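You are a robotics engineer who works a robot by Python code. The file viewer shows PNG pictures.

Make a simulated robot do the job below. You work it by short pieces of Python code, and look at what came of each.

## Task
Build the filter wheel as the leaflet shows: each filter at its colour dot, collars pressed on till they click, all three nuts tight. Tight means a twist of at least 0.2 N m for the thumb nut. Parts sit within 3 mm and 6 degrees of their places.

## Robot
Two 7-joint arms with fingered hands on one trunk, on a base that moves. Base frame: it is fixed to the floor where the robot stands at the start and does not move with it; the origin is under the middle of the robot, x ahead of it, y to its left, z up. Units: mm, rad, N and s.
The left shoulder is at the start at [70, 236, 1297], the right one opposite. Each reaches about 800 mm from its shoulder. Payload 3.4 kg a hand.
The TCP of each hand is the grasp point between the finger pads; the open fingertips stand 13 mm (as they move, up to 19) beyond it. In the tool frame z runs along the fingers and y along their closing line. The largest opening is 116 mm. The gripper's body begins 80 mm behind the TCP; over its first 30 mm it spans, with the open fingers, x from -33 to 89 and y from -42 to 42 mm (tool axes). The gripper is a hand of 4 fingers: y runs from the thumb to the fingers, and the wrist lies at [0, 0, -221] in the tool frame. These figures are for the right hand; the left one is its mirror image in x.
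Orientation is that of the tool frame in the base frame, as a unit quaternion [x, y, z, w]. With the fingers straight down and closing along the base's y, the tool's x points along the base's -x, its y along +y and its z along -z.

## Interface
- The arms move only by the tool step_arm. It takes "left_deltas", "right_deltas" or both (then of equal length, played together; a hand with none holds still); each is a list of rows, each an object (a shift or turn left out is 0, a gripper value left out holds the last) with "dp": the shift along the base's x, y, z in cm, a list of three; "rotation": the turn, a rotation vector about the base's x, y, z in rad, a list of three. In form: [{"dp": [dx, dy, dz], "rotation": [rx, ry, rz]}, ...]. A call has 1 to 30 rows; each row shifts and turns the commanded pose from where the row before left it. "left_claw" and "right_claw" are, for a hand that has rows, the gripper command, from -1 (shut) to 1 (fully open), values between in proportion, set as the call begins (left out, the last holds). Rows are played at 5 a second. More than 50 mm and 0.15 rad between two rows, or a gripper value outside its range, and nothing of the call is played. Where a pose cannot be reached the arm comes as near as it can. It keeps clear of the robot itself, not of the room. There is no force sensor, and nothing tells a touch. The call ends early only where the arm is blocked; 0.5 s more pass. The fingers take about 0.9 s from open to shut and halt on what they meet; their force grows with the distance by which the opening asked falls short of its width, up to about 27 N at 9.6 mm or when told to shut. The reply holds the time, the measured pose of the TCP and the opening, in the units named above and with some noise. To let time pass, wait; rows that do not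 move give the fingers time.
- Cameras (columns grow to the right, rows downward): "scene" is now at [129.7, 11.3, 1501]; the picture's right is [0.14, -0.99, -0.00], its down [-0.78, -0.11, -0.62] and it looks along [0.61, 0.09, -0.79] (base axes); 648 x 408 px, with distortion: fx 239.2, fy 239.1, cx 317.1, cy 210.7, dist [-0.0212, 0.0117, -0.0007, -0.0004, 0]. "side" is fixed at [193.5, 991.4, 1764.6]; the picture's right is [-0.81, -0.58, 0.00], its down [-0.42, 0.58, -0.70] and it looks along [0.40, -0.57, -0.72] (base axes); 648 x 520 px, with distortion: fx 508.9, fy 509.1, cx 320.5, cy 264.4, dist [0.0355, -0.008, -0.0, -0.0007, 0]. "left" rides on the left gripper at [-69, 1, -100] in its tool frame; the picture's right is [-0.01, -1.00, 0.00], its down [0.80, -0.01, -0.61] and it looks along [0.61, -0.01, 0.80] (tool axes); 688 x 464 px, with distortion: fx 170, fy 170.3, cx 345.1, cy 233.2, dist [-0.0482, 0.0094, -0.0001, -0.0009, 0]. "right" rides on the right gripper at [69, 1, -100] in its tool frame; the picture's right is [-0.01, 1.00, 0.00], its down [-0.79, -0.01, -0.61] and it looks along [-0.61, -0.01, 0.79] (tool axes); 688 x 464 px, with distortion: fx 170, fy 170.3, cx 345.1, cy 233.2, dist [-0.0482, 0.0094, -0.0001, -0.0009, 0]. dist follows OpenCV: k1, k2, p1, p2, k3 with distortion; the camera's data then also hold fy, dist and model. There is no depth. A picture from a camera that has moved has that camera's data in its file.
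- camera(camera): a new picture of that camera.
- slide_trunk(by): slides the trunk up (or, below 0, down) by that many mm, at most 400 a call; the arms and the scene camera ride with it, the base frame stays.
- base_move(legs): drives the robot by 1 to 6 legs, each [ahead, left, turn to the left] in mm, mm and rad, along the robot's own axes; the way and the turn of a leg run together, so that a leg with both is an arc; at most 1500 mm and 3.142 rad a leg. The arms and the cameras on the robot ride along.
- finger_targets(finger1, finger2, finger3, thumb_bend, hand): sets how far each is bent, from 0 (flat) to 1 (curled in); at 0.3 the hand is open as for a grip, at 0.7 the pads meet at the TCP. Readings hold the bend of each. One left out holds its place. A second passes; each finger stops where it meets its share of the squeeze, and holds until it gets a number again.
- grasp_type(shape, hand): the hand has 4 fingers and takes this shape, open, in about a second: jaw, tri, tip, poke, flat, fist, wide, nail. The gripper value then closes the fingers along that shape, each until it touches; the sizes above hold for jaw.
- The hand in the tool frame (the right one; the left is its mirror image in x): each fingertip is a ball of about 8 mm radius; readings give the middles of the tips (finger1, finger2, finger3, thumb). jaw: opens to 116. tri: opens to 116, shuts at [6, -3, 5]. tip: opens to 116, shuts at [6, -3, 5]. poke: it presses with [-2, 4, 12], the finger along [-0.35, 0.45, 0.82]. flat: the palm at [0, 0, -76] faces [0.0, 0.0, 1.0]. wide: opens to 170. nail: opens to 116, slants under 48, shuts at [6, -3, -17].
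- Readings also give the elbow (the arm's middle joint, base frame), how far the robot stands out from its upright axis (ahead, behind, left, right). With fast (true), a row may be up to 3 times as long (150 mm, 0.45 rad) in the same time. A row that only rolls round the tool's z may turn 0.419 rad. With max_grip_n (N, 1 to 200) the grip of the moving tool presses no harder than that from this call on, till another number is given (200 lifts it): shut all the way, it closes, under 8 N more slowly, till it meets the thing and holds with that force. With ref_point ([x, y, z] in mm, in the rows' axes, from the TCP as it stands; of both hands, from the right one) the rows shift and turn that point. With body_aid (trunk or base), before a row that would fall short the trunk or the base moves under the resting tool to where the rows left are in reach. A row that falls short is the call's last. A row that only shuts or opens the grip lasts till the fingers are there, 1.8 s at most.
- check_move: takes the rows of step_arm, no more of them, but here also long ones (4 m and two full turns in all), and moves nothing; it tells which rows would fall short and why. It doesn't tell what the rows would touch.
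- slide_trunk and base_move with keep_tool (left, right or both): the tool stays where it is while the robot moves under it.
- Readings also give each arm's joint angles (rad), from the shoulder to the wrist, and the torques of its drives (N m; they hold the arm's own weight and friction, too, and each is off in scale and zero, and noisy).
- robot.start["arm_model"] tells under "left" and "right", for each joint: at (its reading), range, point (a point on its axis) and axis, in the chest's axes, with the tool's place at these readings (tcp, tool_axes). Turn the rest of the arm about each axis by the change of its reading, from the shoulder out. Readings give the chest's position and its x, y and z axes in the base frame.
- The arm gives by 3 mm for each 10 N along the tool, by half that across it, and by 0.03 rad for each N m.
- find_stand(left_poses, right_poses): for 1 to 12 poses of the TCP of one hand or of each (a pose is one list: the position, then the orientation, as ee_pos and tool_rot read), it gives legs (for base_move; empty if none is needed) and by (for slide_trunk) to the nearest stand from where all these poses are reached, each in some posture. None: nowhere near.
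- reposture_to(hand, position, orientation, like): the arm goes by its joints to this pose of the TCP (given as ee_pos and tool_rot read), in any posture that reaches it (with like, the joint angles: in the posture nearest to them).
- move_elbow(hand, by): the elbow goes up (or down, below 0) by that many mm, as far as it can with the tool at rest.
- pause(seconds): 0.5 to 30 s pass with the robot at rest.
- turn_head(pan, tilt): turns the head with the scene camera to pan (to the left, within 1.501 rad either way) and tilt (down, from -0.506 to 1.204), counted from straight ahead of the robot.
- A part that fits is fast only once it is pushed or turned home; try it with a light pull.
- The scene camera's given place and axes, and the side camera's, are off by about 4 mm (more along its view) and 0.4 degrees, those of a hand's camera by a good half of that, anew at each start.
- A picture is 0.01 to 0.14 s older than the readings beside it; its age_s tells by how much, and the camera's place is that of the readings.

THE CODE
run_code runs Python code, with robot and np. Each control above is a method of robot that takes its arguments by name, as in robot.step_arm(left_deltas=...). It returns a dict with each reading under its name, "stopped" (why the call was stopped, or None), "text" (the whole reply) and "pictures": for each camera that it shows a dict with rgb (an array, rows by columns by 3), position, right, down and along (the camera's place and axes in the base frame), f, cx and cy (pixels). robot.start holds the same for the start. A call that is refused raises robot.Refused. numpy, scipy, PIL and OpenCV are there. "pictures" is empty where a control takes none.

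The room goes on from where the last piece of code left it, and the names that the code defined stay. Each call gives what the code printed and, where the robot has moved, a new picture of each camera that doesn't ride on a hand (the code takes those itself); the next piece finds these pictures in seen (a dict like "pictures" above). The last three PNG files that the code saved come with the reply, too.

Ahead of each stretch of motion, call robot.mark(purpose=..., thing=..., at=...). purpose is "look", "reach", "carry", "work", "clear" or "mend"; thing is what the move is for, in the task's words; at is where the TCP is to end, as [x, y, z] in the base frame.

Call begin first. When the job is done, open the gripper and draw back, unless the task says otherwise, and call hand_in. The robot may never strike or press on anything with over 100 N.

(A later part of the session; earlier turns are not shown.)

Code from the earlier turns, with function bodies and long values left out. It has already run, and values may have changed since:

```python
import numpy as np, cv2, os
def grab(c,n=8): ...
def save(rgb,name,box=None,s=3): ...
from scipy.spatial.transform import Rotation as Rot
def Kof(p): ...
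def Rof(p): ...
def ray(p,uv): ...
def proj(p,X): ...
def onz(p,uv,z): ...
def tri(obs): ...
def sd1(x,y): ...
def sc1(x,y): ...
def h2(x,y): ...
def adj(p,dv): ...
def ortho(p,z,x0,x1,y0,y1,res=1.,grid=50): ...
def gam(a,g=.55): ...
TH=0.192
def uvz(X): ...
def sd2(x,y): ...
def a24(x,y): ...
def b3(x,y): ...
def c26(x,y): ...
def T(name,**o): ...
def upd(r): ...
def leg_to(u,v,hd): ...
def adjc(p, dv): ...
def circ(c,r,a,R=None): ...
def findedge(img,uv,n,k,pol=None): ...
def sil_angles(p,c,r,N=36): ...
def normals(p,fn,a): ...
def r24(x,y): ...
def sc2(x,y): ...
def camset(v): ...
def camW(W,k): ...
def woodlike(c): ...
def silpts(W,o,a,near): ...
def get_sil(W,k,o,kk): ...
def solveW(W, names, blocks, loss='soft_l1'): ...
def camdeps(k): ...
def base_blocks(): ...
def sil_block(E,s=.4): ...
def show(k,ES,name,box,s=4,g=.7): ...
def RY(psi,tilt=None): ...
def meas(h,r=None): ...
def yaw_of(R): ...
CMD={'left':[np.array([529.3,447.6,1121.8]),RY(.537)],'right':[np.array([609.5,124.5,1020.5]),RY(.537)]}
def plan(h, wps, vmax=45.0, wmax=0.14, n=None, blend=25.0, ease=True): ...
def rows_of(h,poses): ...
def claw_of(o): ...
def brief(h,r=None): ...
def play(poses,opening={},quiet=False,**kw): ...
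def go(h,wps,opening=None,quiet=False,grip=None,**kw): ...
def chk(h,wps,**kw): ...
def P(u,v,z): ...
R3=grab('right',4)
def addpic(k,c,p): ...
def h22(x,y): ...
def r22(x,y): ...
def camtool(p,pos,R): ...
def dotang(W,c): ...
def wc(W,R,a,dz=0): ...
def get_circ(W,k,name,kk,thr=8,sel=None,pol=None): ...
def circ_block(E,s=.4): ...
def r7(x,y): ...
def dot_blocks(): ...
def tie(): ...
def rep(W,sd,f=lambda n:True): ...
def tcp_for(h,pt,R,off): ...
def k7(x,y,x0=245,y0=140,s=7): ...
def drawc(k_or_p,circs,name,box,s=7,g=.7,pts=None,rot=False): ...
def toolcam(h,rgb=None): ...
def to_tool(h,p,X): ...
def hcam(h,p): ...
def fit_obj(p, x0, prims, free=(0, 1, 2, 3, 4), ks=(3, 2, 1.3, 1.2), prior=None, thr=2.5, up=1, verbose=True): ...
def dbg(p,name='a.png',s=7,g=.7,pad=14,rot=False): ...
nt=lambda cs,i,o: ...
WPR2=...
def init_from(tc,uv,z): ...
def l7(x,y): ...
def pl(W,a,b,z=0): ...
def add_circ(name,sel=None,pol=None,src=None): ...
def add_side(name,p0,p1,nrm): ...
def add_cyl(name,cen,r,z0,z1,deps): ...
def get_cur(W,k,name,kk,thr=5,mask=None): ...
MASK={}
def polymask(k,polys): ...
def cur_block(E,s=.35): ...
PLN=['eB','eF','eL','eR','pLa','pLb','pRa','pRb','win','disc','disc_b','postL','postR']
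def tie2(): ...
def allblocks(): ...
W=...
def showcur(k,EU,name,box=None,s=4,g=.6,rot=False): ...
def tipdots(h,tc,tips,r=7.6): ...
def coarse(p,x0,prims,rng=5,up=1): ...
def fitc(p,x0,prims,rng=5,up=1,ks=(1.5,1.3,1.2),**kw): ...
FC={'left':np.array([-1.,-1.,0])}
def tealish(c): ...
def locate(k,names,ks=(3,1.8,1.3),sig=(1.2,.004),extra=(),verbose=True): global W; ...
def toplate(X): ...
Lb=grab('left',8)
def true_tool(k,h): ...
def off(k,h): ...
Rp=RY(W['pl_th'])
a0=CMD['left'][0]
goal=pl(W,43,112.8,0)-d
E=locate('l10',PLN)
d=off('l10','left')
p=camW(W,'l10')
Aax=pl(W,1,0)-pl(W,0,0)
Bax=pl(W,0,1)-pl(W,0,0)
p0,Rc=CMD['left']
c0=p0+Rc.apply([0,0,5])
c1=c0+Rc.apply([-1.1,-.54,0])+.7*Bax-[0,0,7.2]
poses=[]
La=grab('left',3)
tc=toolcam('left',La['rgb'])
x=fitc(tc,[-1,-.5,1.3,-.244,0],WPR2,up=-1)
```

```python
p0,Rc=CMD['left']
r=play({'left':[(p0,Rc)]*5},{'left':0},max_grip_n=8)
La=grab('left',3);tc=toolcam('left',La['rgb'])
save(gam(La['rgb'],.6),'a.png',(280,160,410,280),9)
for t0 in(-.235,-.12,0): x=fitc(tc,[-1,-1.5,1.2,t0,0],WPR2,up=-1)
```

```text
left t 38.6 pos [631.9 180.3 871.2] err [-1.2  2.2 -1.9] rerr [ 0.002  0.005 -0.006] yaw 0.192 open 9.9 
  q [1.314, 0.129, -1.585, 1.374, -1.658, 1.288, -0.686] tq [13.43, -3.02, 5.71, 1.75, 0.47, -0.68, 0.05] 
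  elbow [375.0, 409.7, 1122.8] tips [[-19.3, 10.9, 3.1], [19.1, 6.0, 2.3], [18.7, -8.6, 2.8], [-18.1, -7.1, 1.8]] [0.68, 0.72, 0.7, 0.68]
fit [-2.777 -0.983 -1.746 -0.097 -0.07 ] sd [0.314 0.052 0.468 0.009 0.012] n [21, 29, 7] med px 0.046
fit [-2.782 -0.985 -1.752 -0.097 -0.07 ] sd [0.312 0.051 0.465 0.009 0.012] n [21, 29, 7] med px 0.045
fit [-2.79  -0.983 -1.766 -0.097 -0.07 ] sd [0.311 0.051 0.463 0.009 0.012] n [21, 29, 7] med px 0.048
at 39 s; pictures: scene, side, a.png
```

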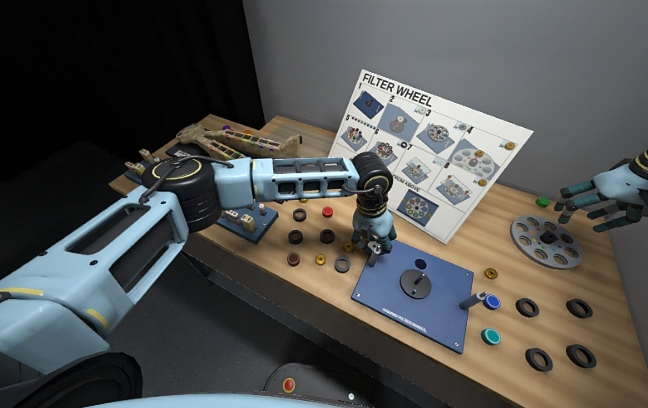

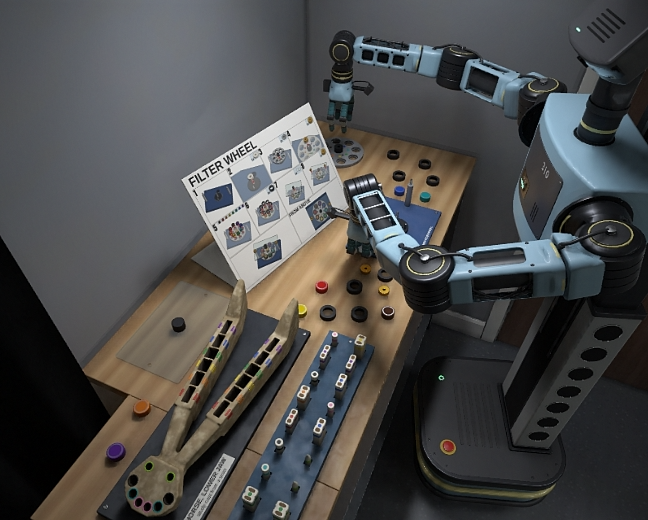

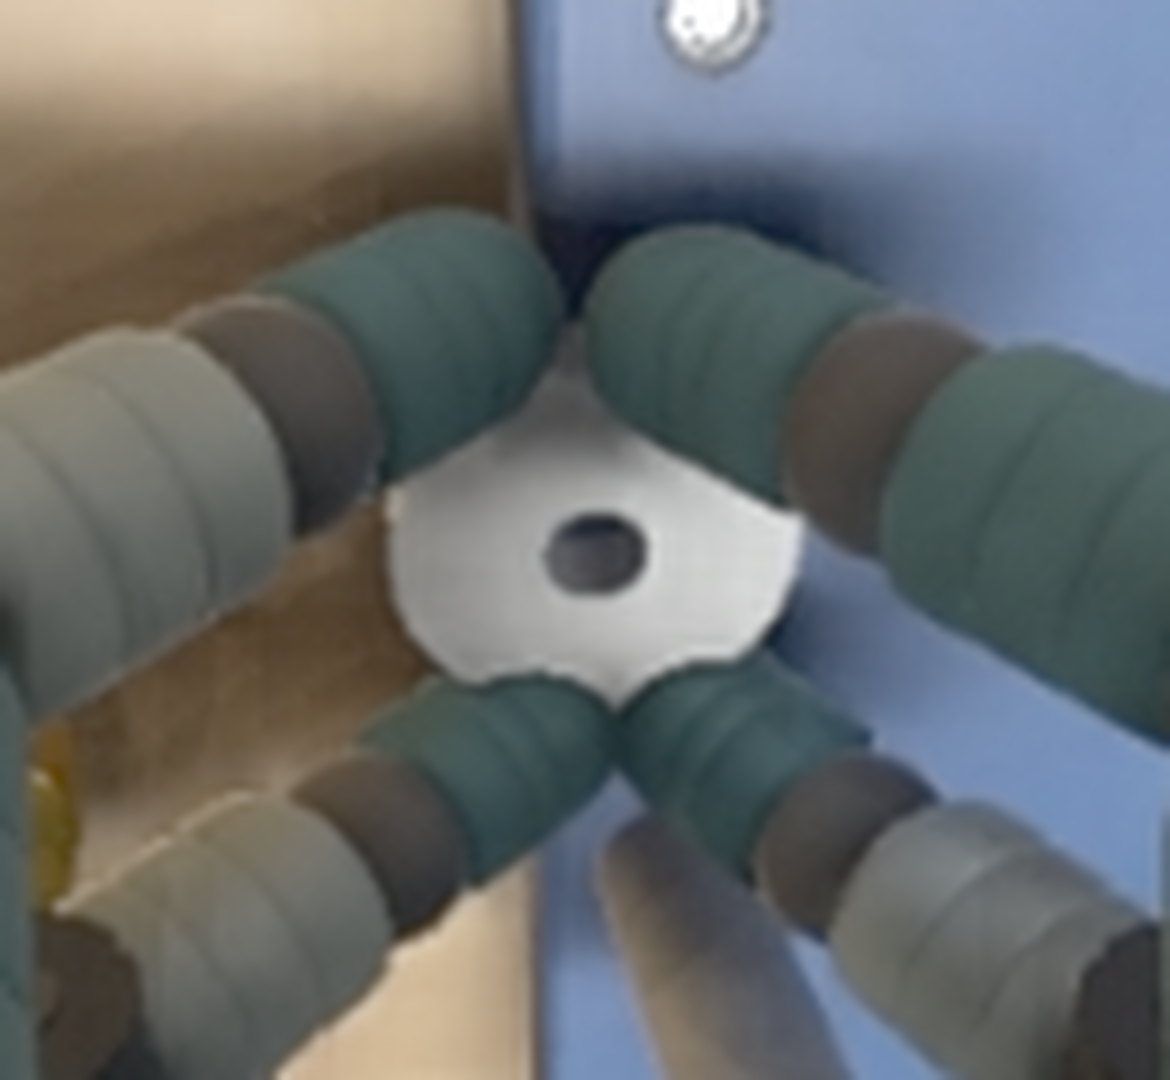

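```python
p0,Rc=CMD['left'];c0=p0+Rc.apply([0,0,5]);poses=[]
for f,z in((0,3),(.25,8),(.65,15),(1,20)):
    Rr=Rot.from_rotvec(-.244*(1-f)*Aax)*Rp;poses.append((c0+[0,0,z]+2*f*Aax-Rr.apply([0,0,5]),Rr))
robot.mark(purpose='carry',thing='washer',at=[613,57,883])
r=play({'left':poses})
La=grab('left',4);tc=toolcam('left',La['rgb'])
save(gam(La['rgb'],.6),'a.png',(280,160,410,280),9)
x=fitc(tc,[-2,-1,-1.5,0,0],WPR2,up=-1);dbg(tc,'b.png',s=12,g=.6)
```

```text
left t 40.1 pos [634.9 178.4 892.7] err [-0.4  1.1 -0.5] rerr [0.002 0.    0.003] yaw 0.2 open 9.1 
  q [1.422, -0.03, -1.648, 1.292, -1.696, 1.459, -0.574] tq [13.96, -1.4, 4.93, 0.35, -0.03, 0.0, 0.06] 
  elbow [398.5, 370.9, 1153.0] tips [[-19.3, 10.9, 3.1], [19.1, 4.5, 1.0], [18.7, -8.6, 2.8], [-18.1, -7.1, 1.8]] [0.69, 0.72, 0.7, 0.68]
fit [-1.963 -1.136 -0.36  -0.111 -0.043] sd [0.323 0.083 0.476 0.012 0.011] n [25, 28, 7] med px 0.117
at 40 s; pictures: scene, side, a.png, b.png
```

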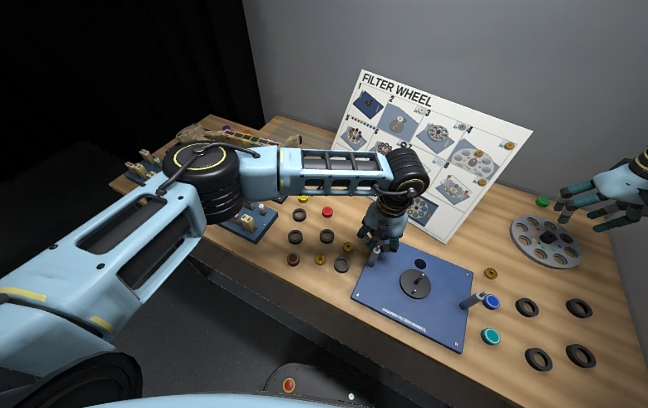

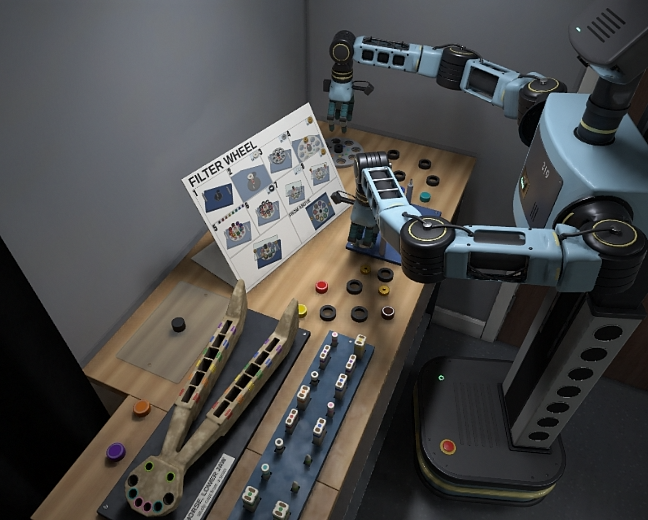

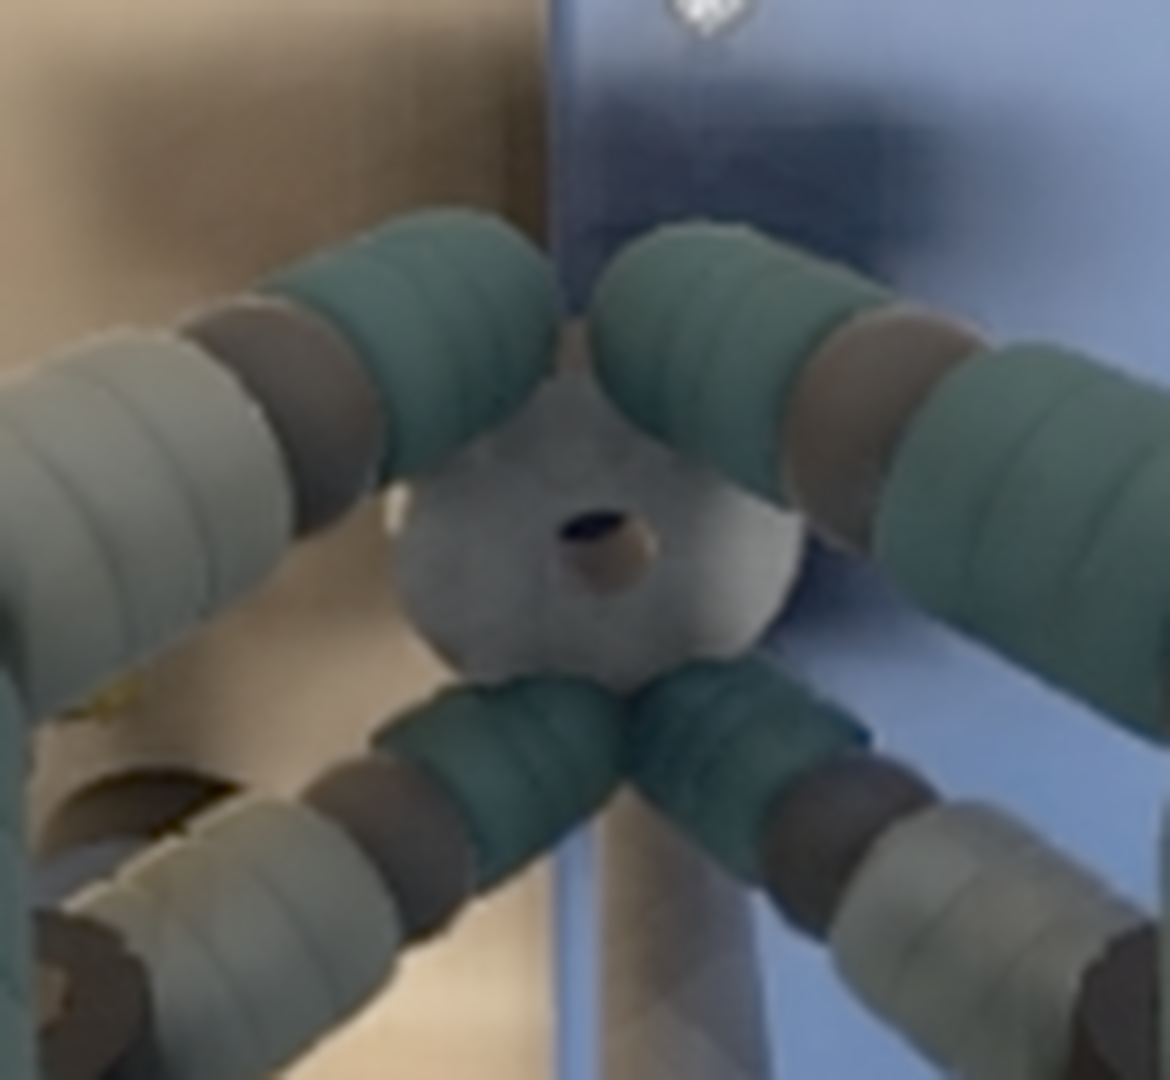

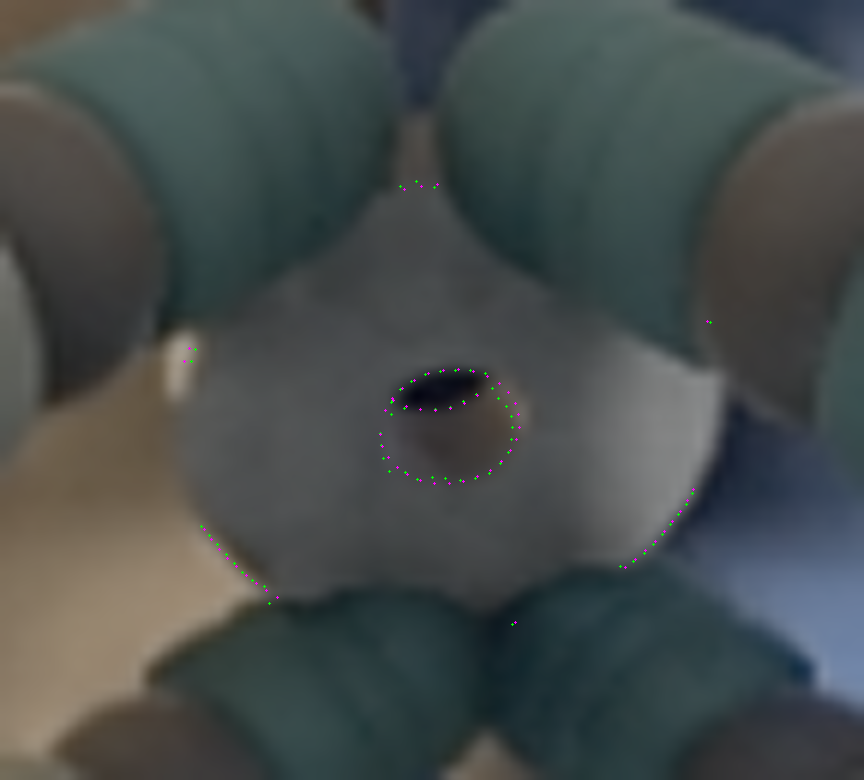

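```python
WPR3=[(0,16.1,nt,None),(0,4.1,None,None),(-7.6,4.1,lambda cs,i,o:cs<-.6,None)]
xw=fit_obj(tc,x,WPR3,up=-1,ks=(1.3,1.2,1.2))
def place_pose(h,x,X,Rn,d):
    # hand pose that puts the held part's reference point (tool coords x) at X, with its axis upright
    R=Rn*Rot.from_rotvec([x[3],x[4],0]).inv()
    return np.array(X)-R.apply(np.array(x[:3])-FC[h])-d,R
d=np.array([.3,-.3,-1.8])
tg,Rt=place_pose('left',xw,pl(W,0,0,54.5+7+7.6),Rp,d)
z=tg[2]-W['pl_z']
r=go('left',[(pl(W,47,105,z-12),None),(pl(W,46,45,z+4),None),(tg,Rt)],vmax=28,blend=12)
La=grab('left',5);addpic('l11','left',La)
polymask('l11',[[(205,225),(330,180),(365,180),(490,225),(560,463),(140,463)]])
E=locate('l11',PLN);d=off('l11','left');showcur('l11',E,'a.png',s=3,g=.5)
tc=toolcam('left',La['rgb']);xw=fit_obj(tc,xw,WPR3,up=-1,ks=(1.5,1.2,1.2));dbg(tc,'b.png',s=12,g=.6)
def held_world(k,h,x):
    t,R=true_tool(k,h);X=t+R.apply(np.array(x[:3])-FC[h]);ax=-(R*Rot.from_rotvec([x[3],x[4],0])).apply([0,0,1]);return X,ax
X,ax=held_world('l11','left',xw);print(toplate(X),ax)
```

```text
fit [-2.149 -1.287 -0.52  -0.135 -0.04 ] sd [0.174 0.053 0.245 0.01  0.01 ] n [54, 27, 7] med px 0.119
left t 42.3 pos [610.8  58.2 933.8] err [-0.8  0.8  0.9] rerr [-0.     0.006  0.001] yaw 0.202 open 9.1 
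  q [1.428, -0.22, -1.564, 1.292, -1.625, 1.461, -0.403] tq [11.67, -1.43, 5.53, 0.97, 0.13, -0.21, -0.02] 
  elbow [413.5, 323.4, 1156.0] tips [[-19.3, 10.9, 3.1], [19.1, 4.5, 1.0], [18.7, -8.6, 2.8], [-18.1, -7.1, 1.8]] [0.69, 0.72, 0.7, 0.68]
l11 n [ 0.4419 -1.8488 -0.6577 -0.0005  0.0001  0.0013] sd [0.1107 0.1    0.0586 0.0006 0.0005 0.0003] pts 375 rms 0.201
 tool in plate [-0.97  0.   70.1 ] true-cmd [ 0.53 -0.47 -0.29] rot [0.     0.0053 0.0031]
{'eB': (70, -0.11), 'eL': (39, -0.09), 'eR': (41, 0.11), 'pLa': (17, 0.08), 'pLb': (27, 0.15), 'pRa': (20, 0.04), 'pRb': (20, 0.0), 'win': (58, -0.2), 'disc_b': (27, 0.47), 'postL': (36, 0.01), 'postR': (20, 0.08)}
fit [-2.102 -1.356 -0.231 -0.14  -0.013] sd [0.178 0.051 0.255 0.01  0.01 ] n [48, 29, 7] med px 0.132
[ 0.14060133 -0.31939395 70.33012503] [0.03230528 0.00071949 0.99947779]
at 42 s; pictures: scene, side, a.png, b.png
```

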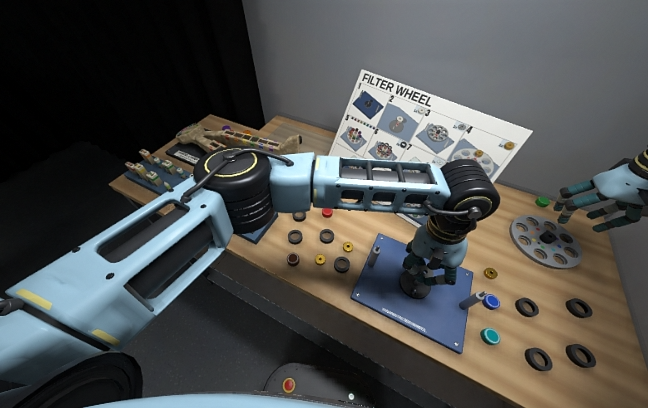

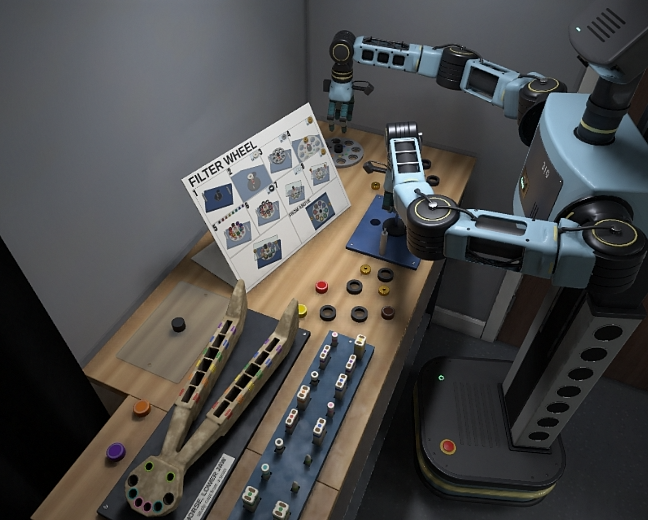

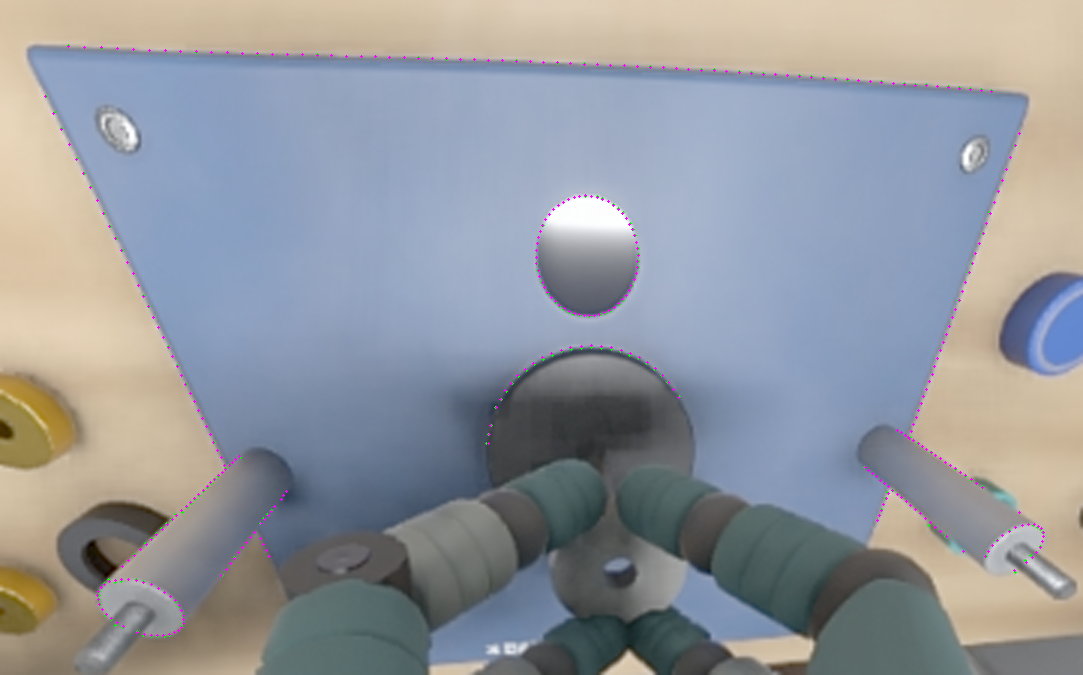

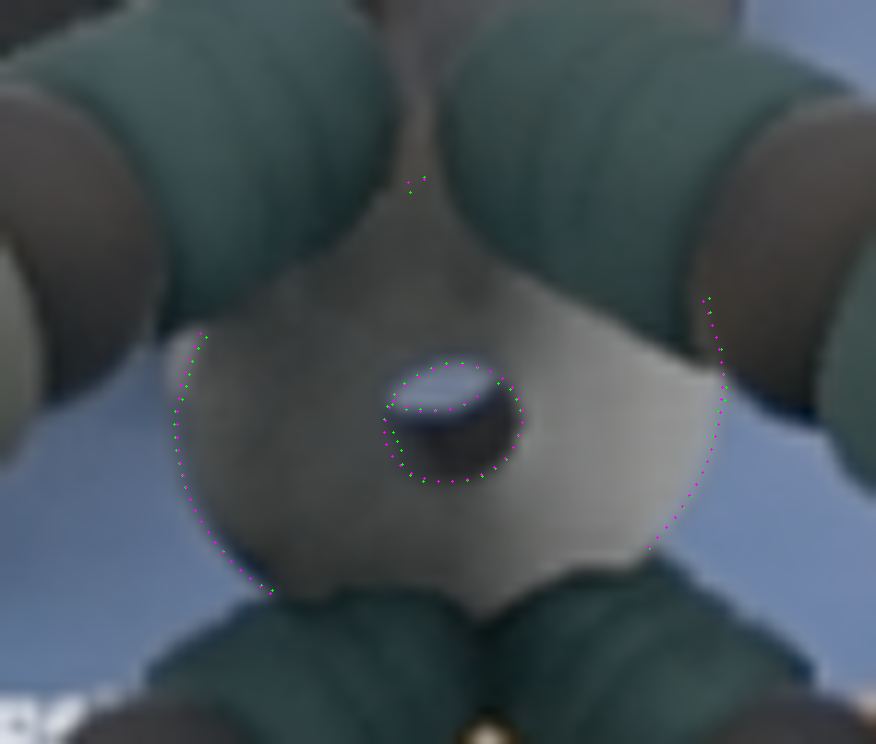

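```python
xw2=xw.copy();xw2[4]=-.022
tg,Rt=place_pose('left',xw2,pl(W,0,0,64),Rp*Rot.identity(),d)
r=play({'left':[(tg,Rt),(tg-[0,0,5],Rt),(tg-[0,0,10],Rt),(tg-[0,0,13],Rt)]})
La=grab('left',4);addpic('l12','left',La);MASK['l12']=MASK['l11']
E=locate('l12',PLN);d=off('l12','left')
tc=toolcam('left',La['rgb']);xw=fit_obj(tc,xw,[WPR3[0],WPR3[1]],up=-1,ks=(1.5,1.2,1.2),prior=[9,9,.3,.02,.02])
X,ax=held_world('l12','left',xw);print(toplate(X),ax)
save(gam(La['rgb'],.6),'a.png',(300,180,395,270),11)
```

```text
left t 43.5 pos [610.8  57.7 913.3] err [-0.6  0.  -0.2] rerr [-0.001  0.002 -0.   ] yaw 0.198 open 9.1 
  q [1.398, -0.208, -1.597, 1.304, -1.66, 1.414, -0.4] tq [11.66, -1.19, 5.08, 0.76, 0.02, -0.23, -0.02] 
  elbow [414.0, 323.9, 1148.4] tips [[-19.3, 10.9, 3.1], [19.1, 4.5, 1.0], [18.7, -8.6, 2.8], [-18.1, -7.1, 1.8]] [0.69, 0.72, 0.7, 0.68]
l12 n [-0.3526 -0.9456  1.0583  0.0018 -0.0001  0.0018] sd [0.0829 0.0748 0.0418 0.0005 0.0004 0.0003] pts 392 rms 0.212
 tool in plate [-0.98  0.33 50.73] true-cmd [ 0.66 -0.44 -0.3 ] rot [-0.0018  0.0037  0.0017]
fit [-2.036 -1.308 -0.247 -0.133 -0.024] sd [0.163 0.053 0.214 0.01  0.011] n [44, 23] med px 0.125
[ 0.06773541  0.05768097 50.99100295] [0.0001397  0.00815272 0.99996676]
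at 43 s; pictures: scene, side, a.png
```

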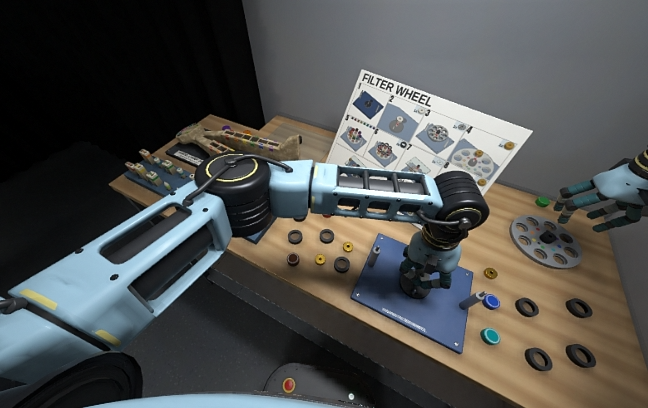

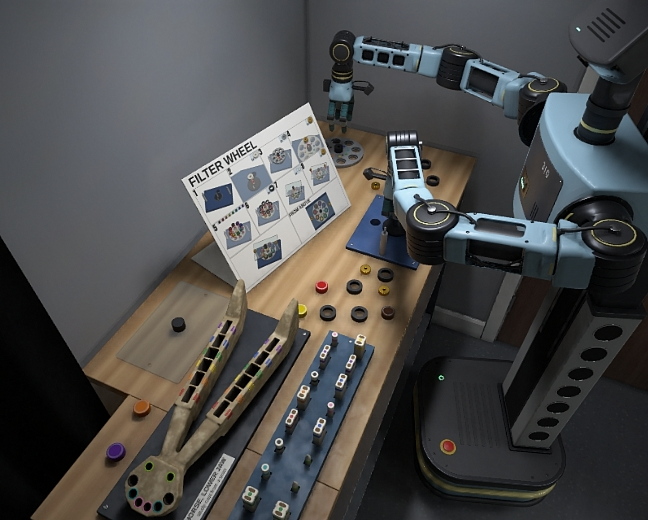

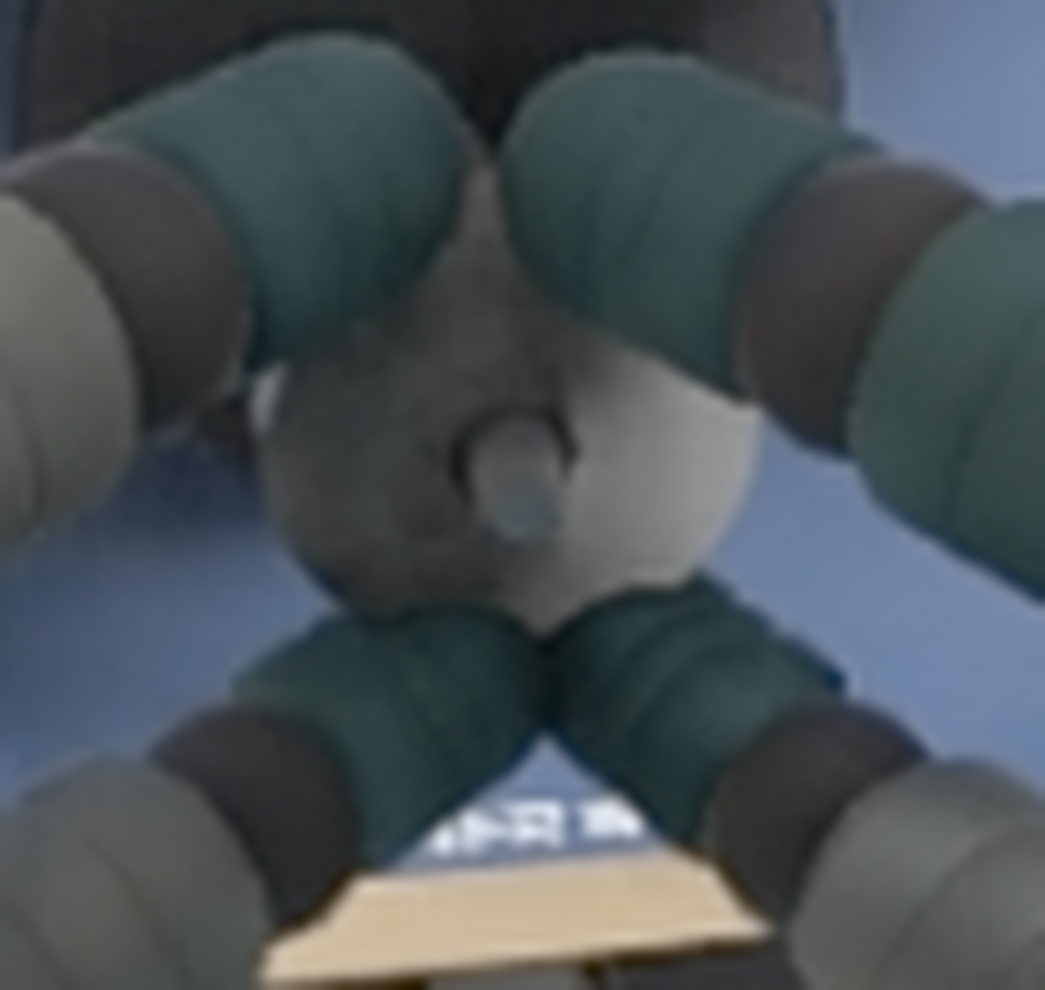

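```python
p0,Rc=CMD['left']
r=play({'left':[(p0-[0,0,z],Rc) for z in(2,5,9,14,18,19.5)]})
La=grab('left',2);save(gam(La['rgb'],.6),'a.png',(280,160,410,290),7)
```

```text
left t 45.1 pos [610.2  57.7 892.8] err [-1.2  0.  -1.2] rerr [-0.001  0.002 -0.   ] yaw 0.198 open 9.2 
  q [1.367, -0.211, -1.628, 1.288, -1.681, 1.379, -0.408] tq [11.45, -1.46, 4.99, 1.1, -0.03, -0.2, 0.05] 
  elbow [413.3, 323.1, 1140.6] tips [[-19.3, 10.9, 3.1], [19.6, 3.6, 0.1], [18.7, -8.6, 2.8], [-18.1, -7.1, 1.8]] [0.69, 0.72, 0.7, 0.68]
at 45 s; pictures: scene, side, a.png
```

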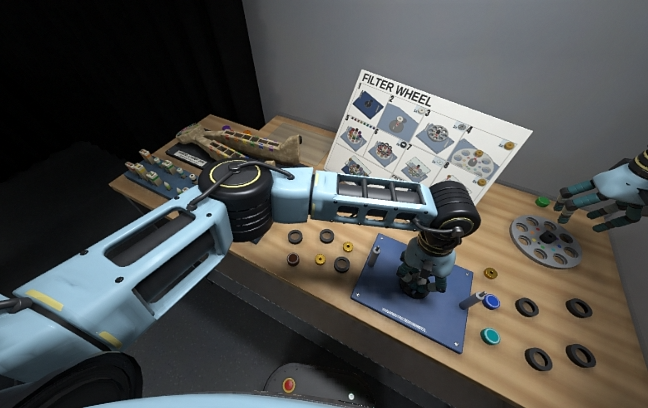

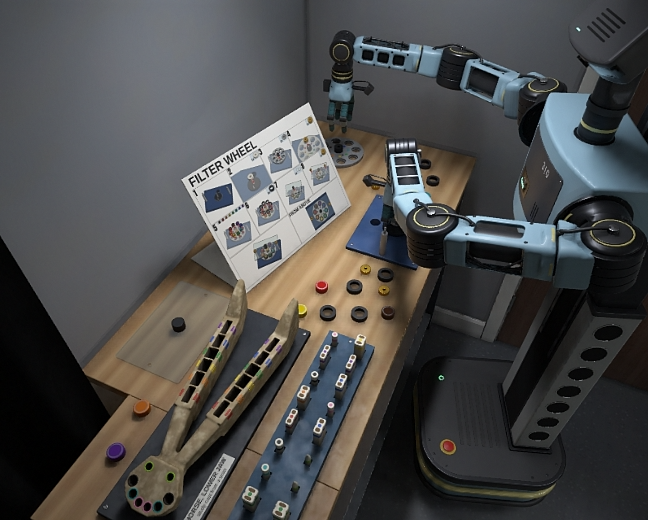

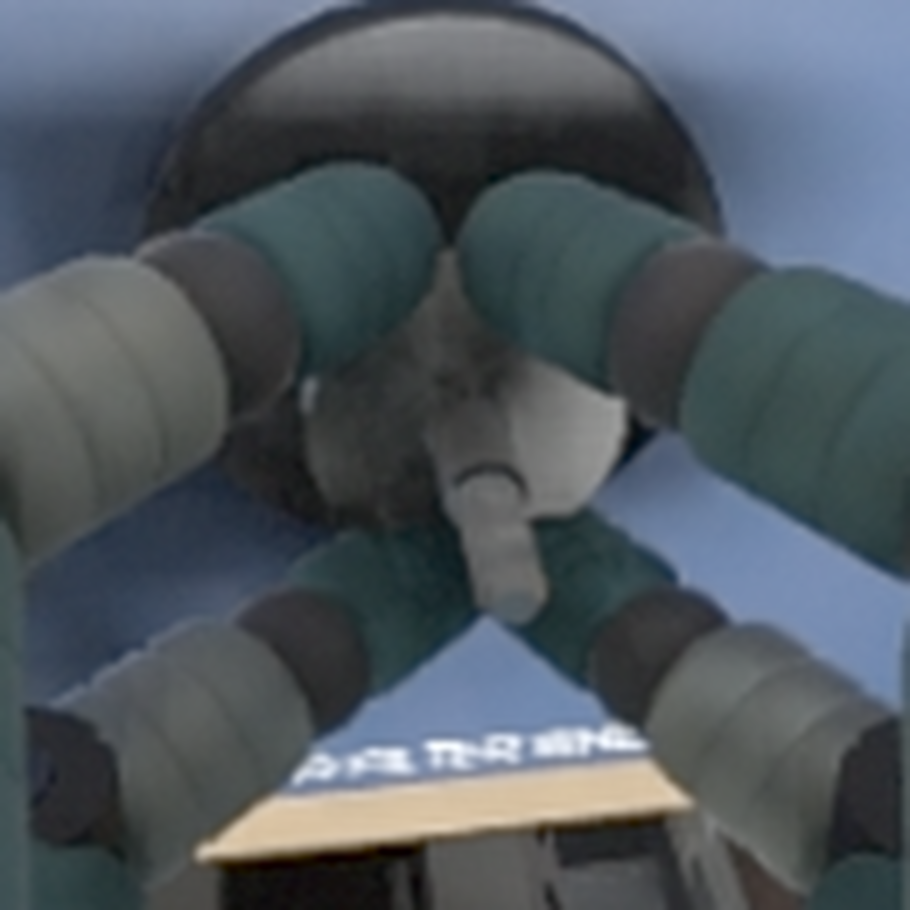

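```python
p0,Rc=CMD['left']
robot.mark(purpose='clear',thing='washer',at=[float(p0[0]),float(p0[1]),970.])
r=play({'left':[(p0,Rc)]},{'left':36},quiet=True,max_grip_n=200)
r=go('left',[(p0+[0,0,40],None),(p0+[0,8,80],Rp)],vmax=35)
La=grab('left',4);addpic('l13','left',La);MASK['l13']=MASK['l11']
E=locate('l13',PLN);d=off('l13','left');p=camW(W,'l13')
x=fitc(p,[*pl(W,0,0,15.5),0,0],[(0,16.1,nt,None)],free=(0,1,2));print(toplate(x[:3]))
save(gam(La['rgb'],.6),'a.png',(280,100,420,230),8)
```

```text
left t 47.9 pos [610.6  65.4 973.8] err [-0.8 -0.3 -0.2] rerr [-0.    -0.     0.003] yaw 0.2 open 36.3 
  q [1.55, -0.281, -1.545, 1.269, -1.602, 1.592, -0.358] tq [12.32, -0.74, 4.98, -0.05, 0.0, 0.01, 0.04] 
  elbow [422.0, 307.7, 1190.1] tips [[-18.9, 26.1, 5.1], [19.0, 26.4, 3.8], [19.0, -26.5, 5.2], [-18.6, -26.8, 5.4]] [0.57, 0.58, 0.58, 0.57]
l13 n [ 0.6252 -1.1584 -0.9252 -0.0031 -0.0004  0.0019] sd [0.1943 0.1582 0.106  0.0009 0.0007 0.0004] pts 333 rms 0.152
 tool in plate [  0.42   8.33 111.37] true-cmd [ 0.47 -0.32 -0.16] rot [-0.0002  0.0003  0.0039]
fit [613.456  57.437 879.749   0.      0.   ] sd [0.198 0.096 0.572] n [65] med px 0.099
[ 0.38472964  0.26560013 17.26556263]
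at 48 s; pictures: scene, side, a.png
```

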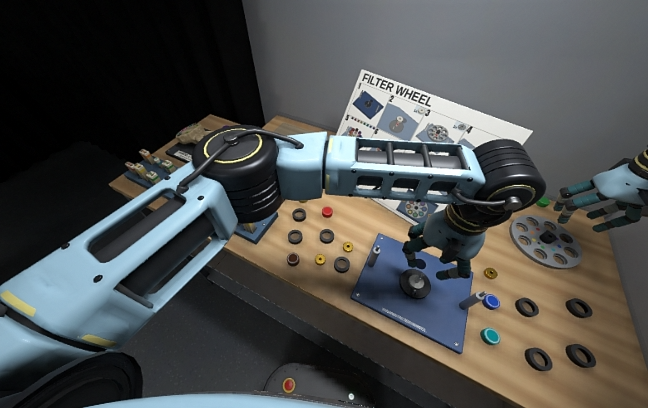

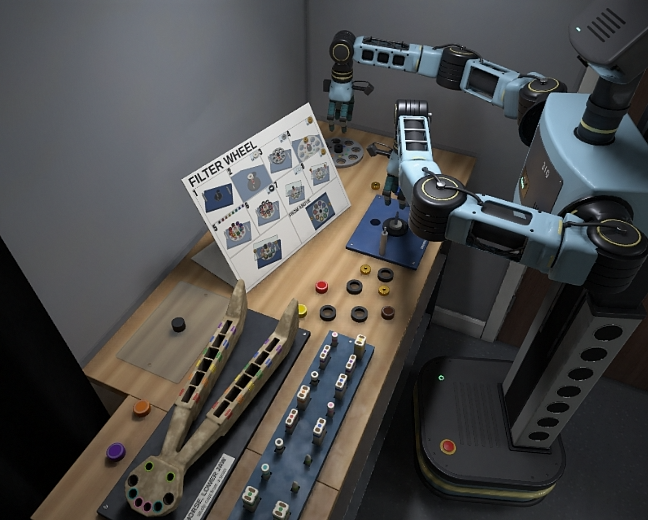

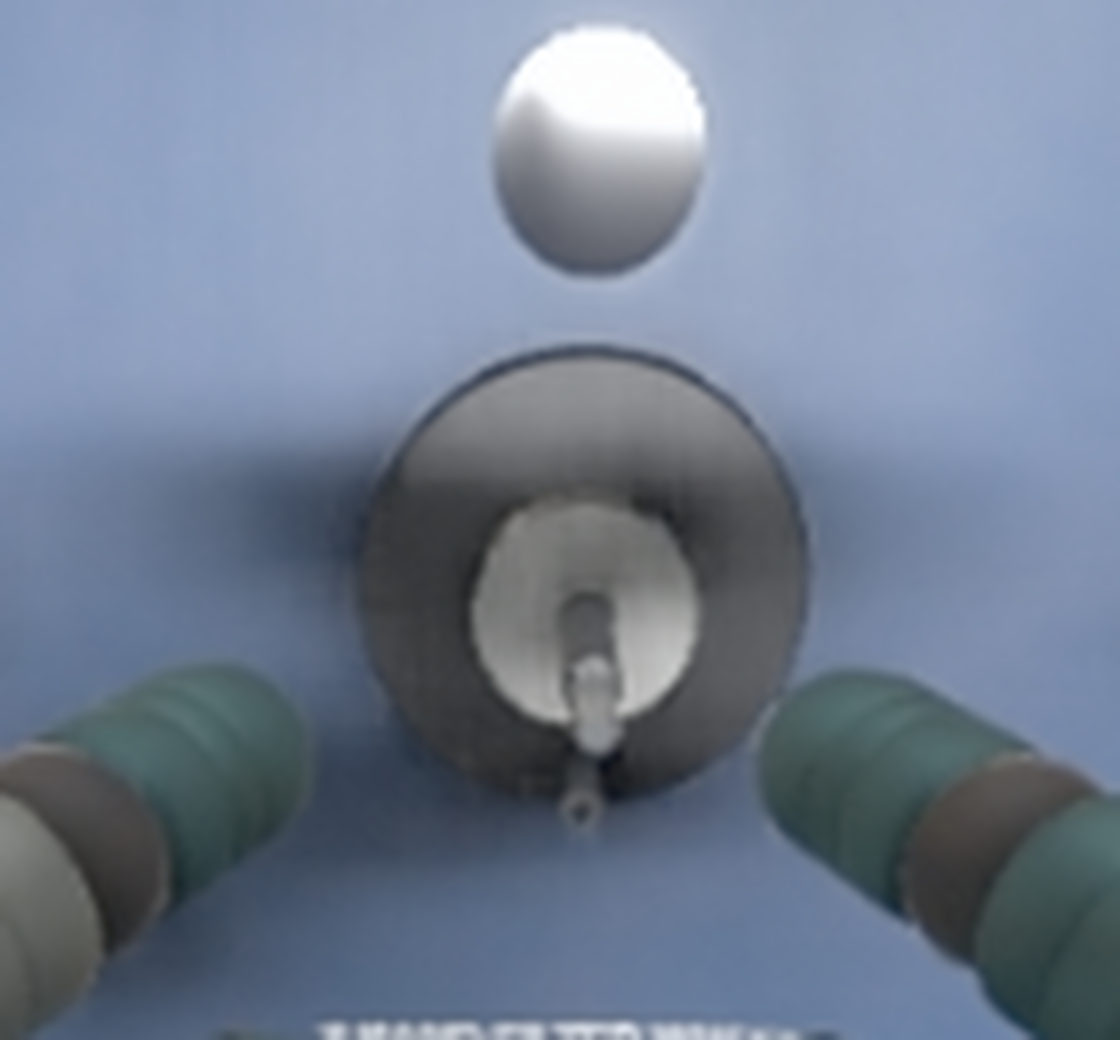

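```python
tcr=toolcam('right',R3['rgb'])
drawc(tcr,[],'b.png',(270,170,425,260),8,pts=tipdots('right',tcr,[(a,b,5) for a in(-19,19) for b in(-33,33)]))
FC['right']=np.zeros(3)
Rh=RY(W['wheel_th']-np.pi)
th=tcp_for('right',[W['wheel_x'],W['wheel_y'],0],Rh,[19,0,0]);th[2]=883
Rn=RY(TH);tn=tcp_for('left',[W['nutA_x'],W['nutA_y'],0],Rn,[-19,0,0]);tn[2]=975
chk('right',[(th+[0,0,40],Rh),(th,None)])
robot.mark(purpose='reach',thing='wheel',at=[float(x) for x in th])
r=play({'right':plan('right',[(th+[0,0,45],Rh),(th,None)],vmax=22,blend=10),'left':plan('left',[(tn+[0,30,0],Rn)],n=9)},{'right':40})
print(uvz(r['right_elbow']))
R4=grab('right',4);addpic('r4','right',R4)
save(np.rot90(gam(R4['rgb'],.7),2),'a.png',(190,160,500,440),4.5)
```

```text
every row is in reach
right fingertips at the last pose, as now bent (base frame): [[954.0, -128.0, 878.0], [988.0, -144.0, 878.0], [960.0, -204.0, 878.0], [926.0, -188.0, 878.0]]
right t 50.3 pos [ 958.4 -167.5  881.8] err [ 0.7 -2.2 -1.2] rerr [ 0.     0.002 -0.002] yaw -0.44 open 39.3 
  q [1.246, 0.845, -1.155, 0.545, 1.318, -1.473, -0.927] tq [10.77, 3.48, 3.42, 1.07, 0.05, 0.11, -0.1] 
  elbow [651.7, -201.4, 1141.8] tips [[18.3, 27.1, 5.9], [-19.5, 26.2, 5.3], [-19.1, -27.6, 4.3], [18.5, -27.6, 4.1]] [0.57, 0.57, 0.56, 0.56]
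left t 50.3 pos [577.  256.6 974.6] err [-2.2 -0.  -0.4] rerr [ 0.004  0.    -0.004] yaw 0.188 open 36.3 
  q [1.524, 0.333, -1.518, 1.696, -1.614, 1.616, -0.557] tq [13.65, -0.11, 5.58, 0.03, -0.03, 0.01, 0.02] 
  elbow [347.3, 458.7, 1185.6] tips [[-18.9, 26.1, 5.1], [19.0, 26.4, 3.8], [19.0, -26.5, 5.2], [-18.6, -26.8, 5.4]] [0.57, 0.58, 0.58, 0.57]
[ 601.3 -322.1 1141.8]
at 50 s; pictures: scene, side, b.png, a.png
```

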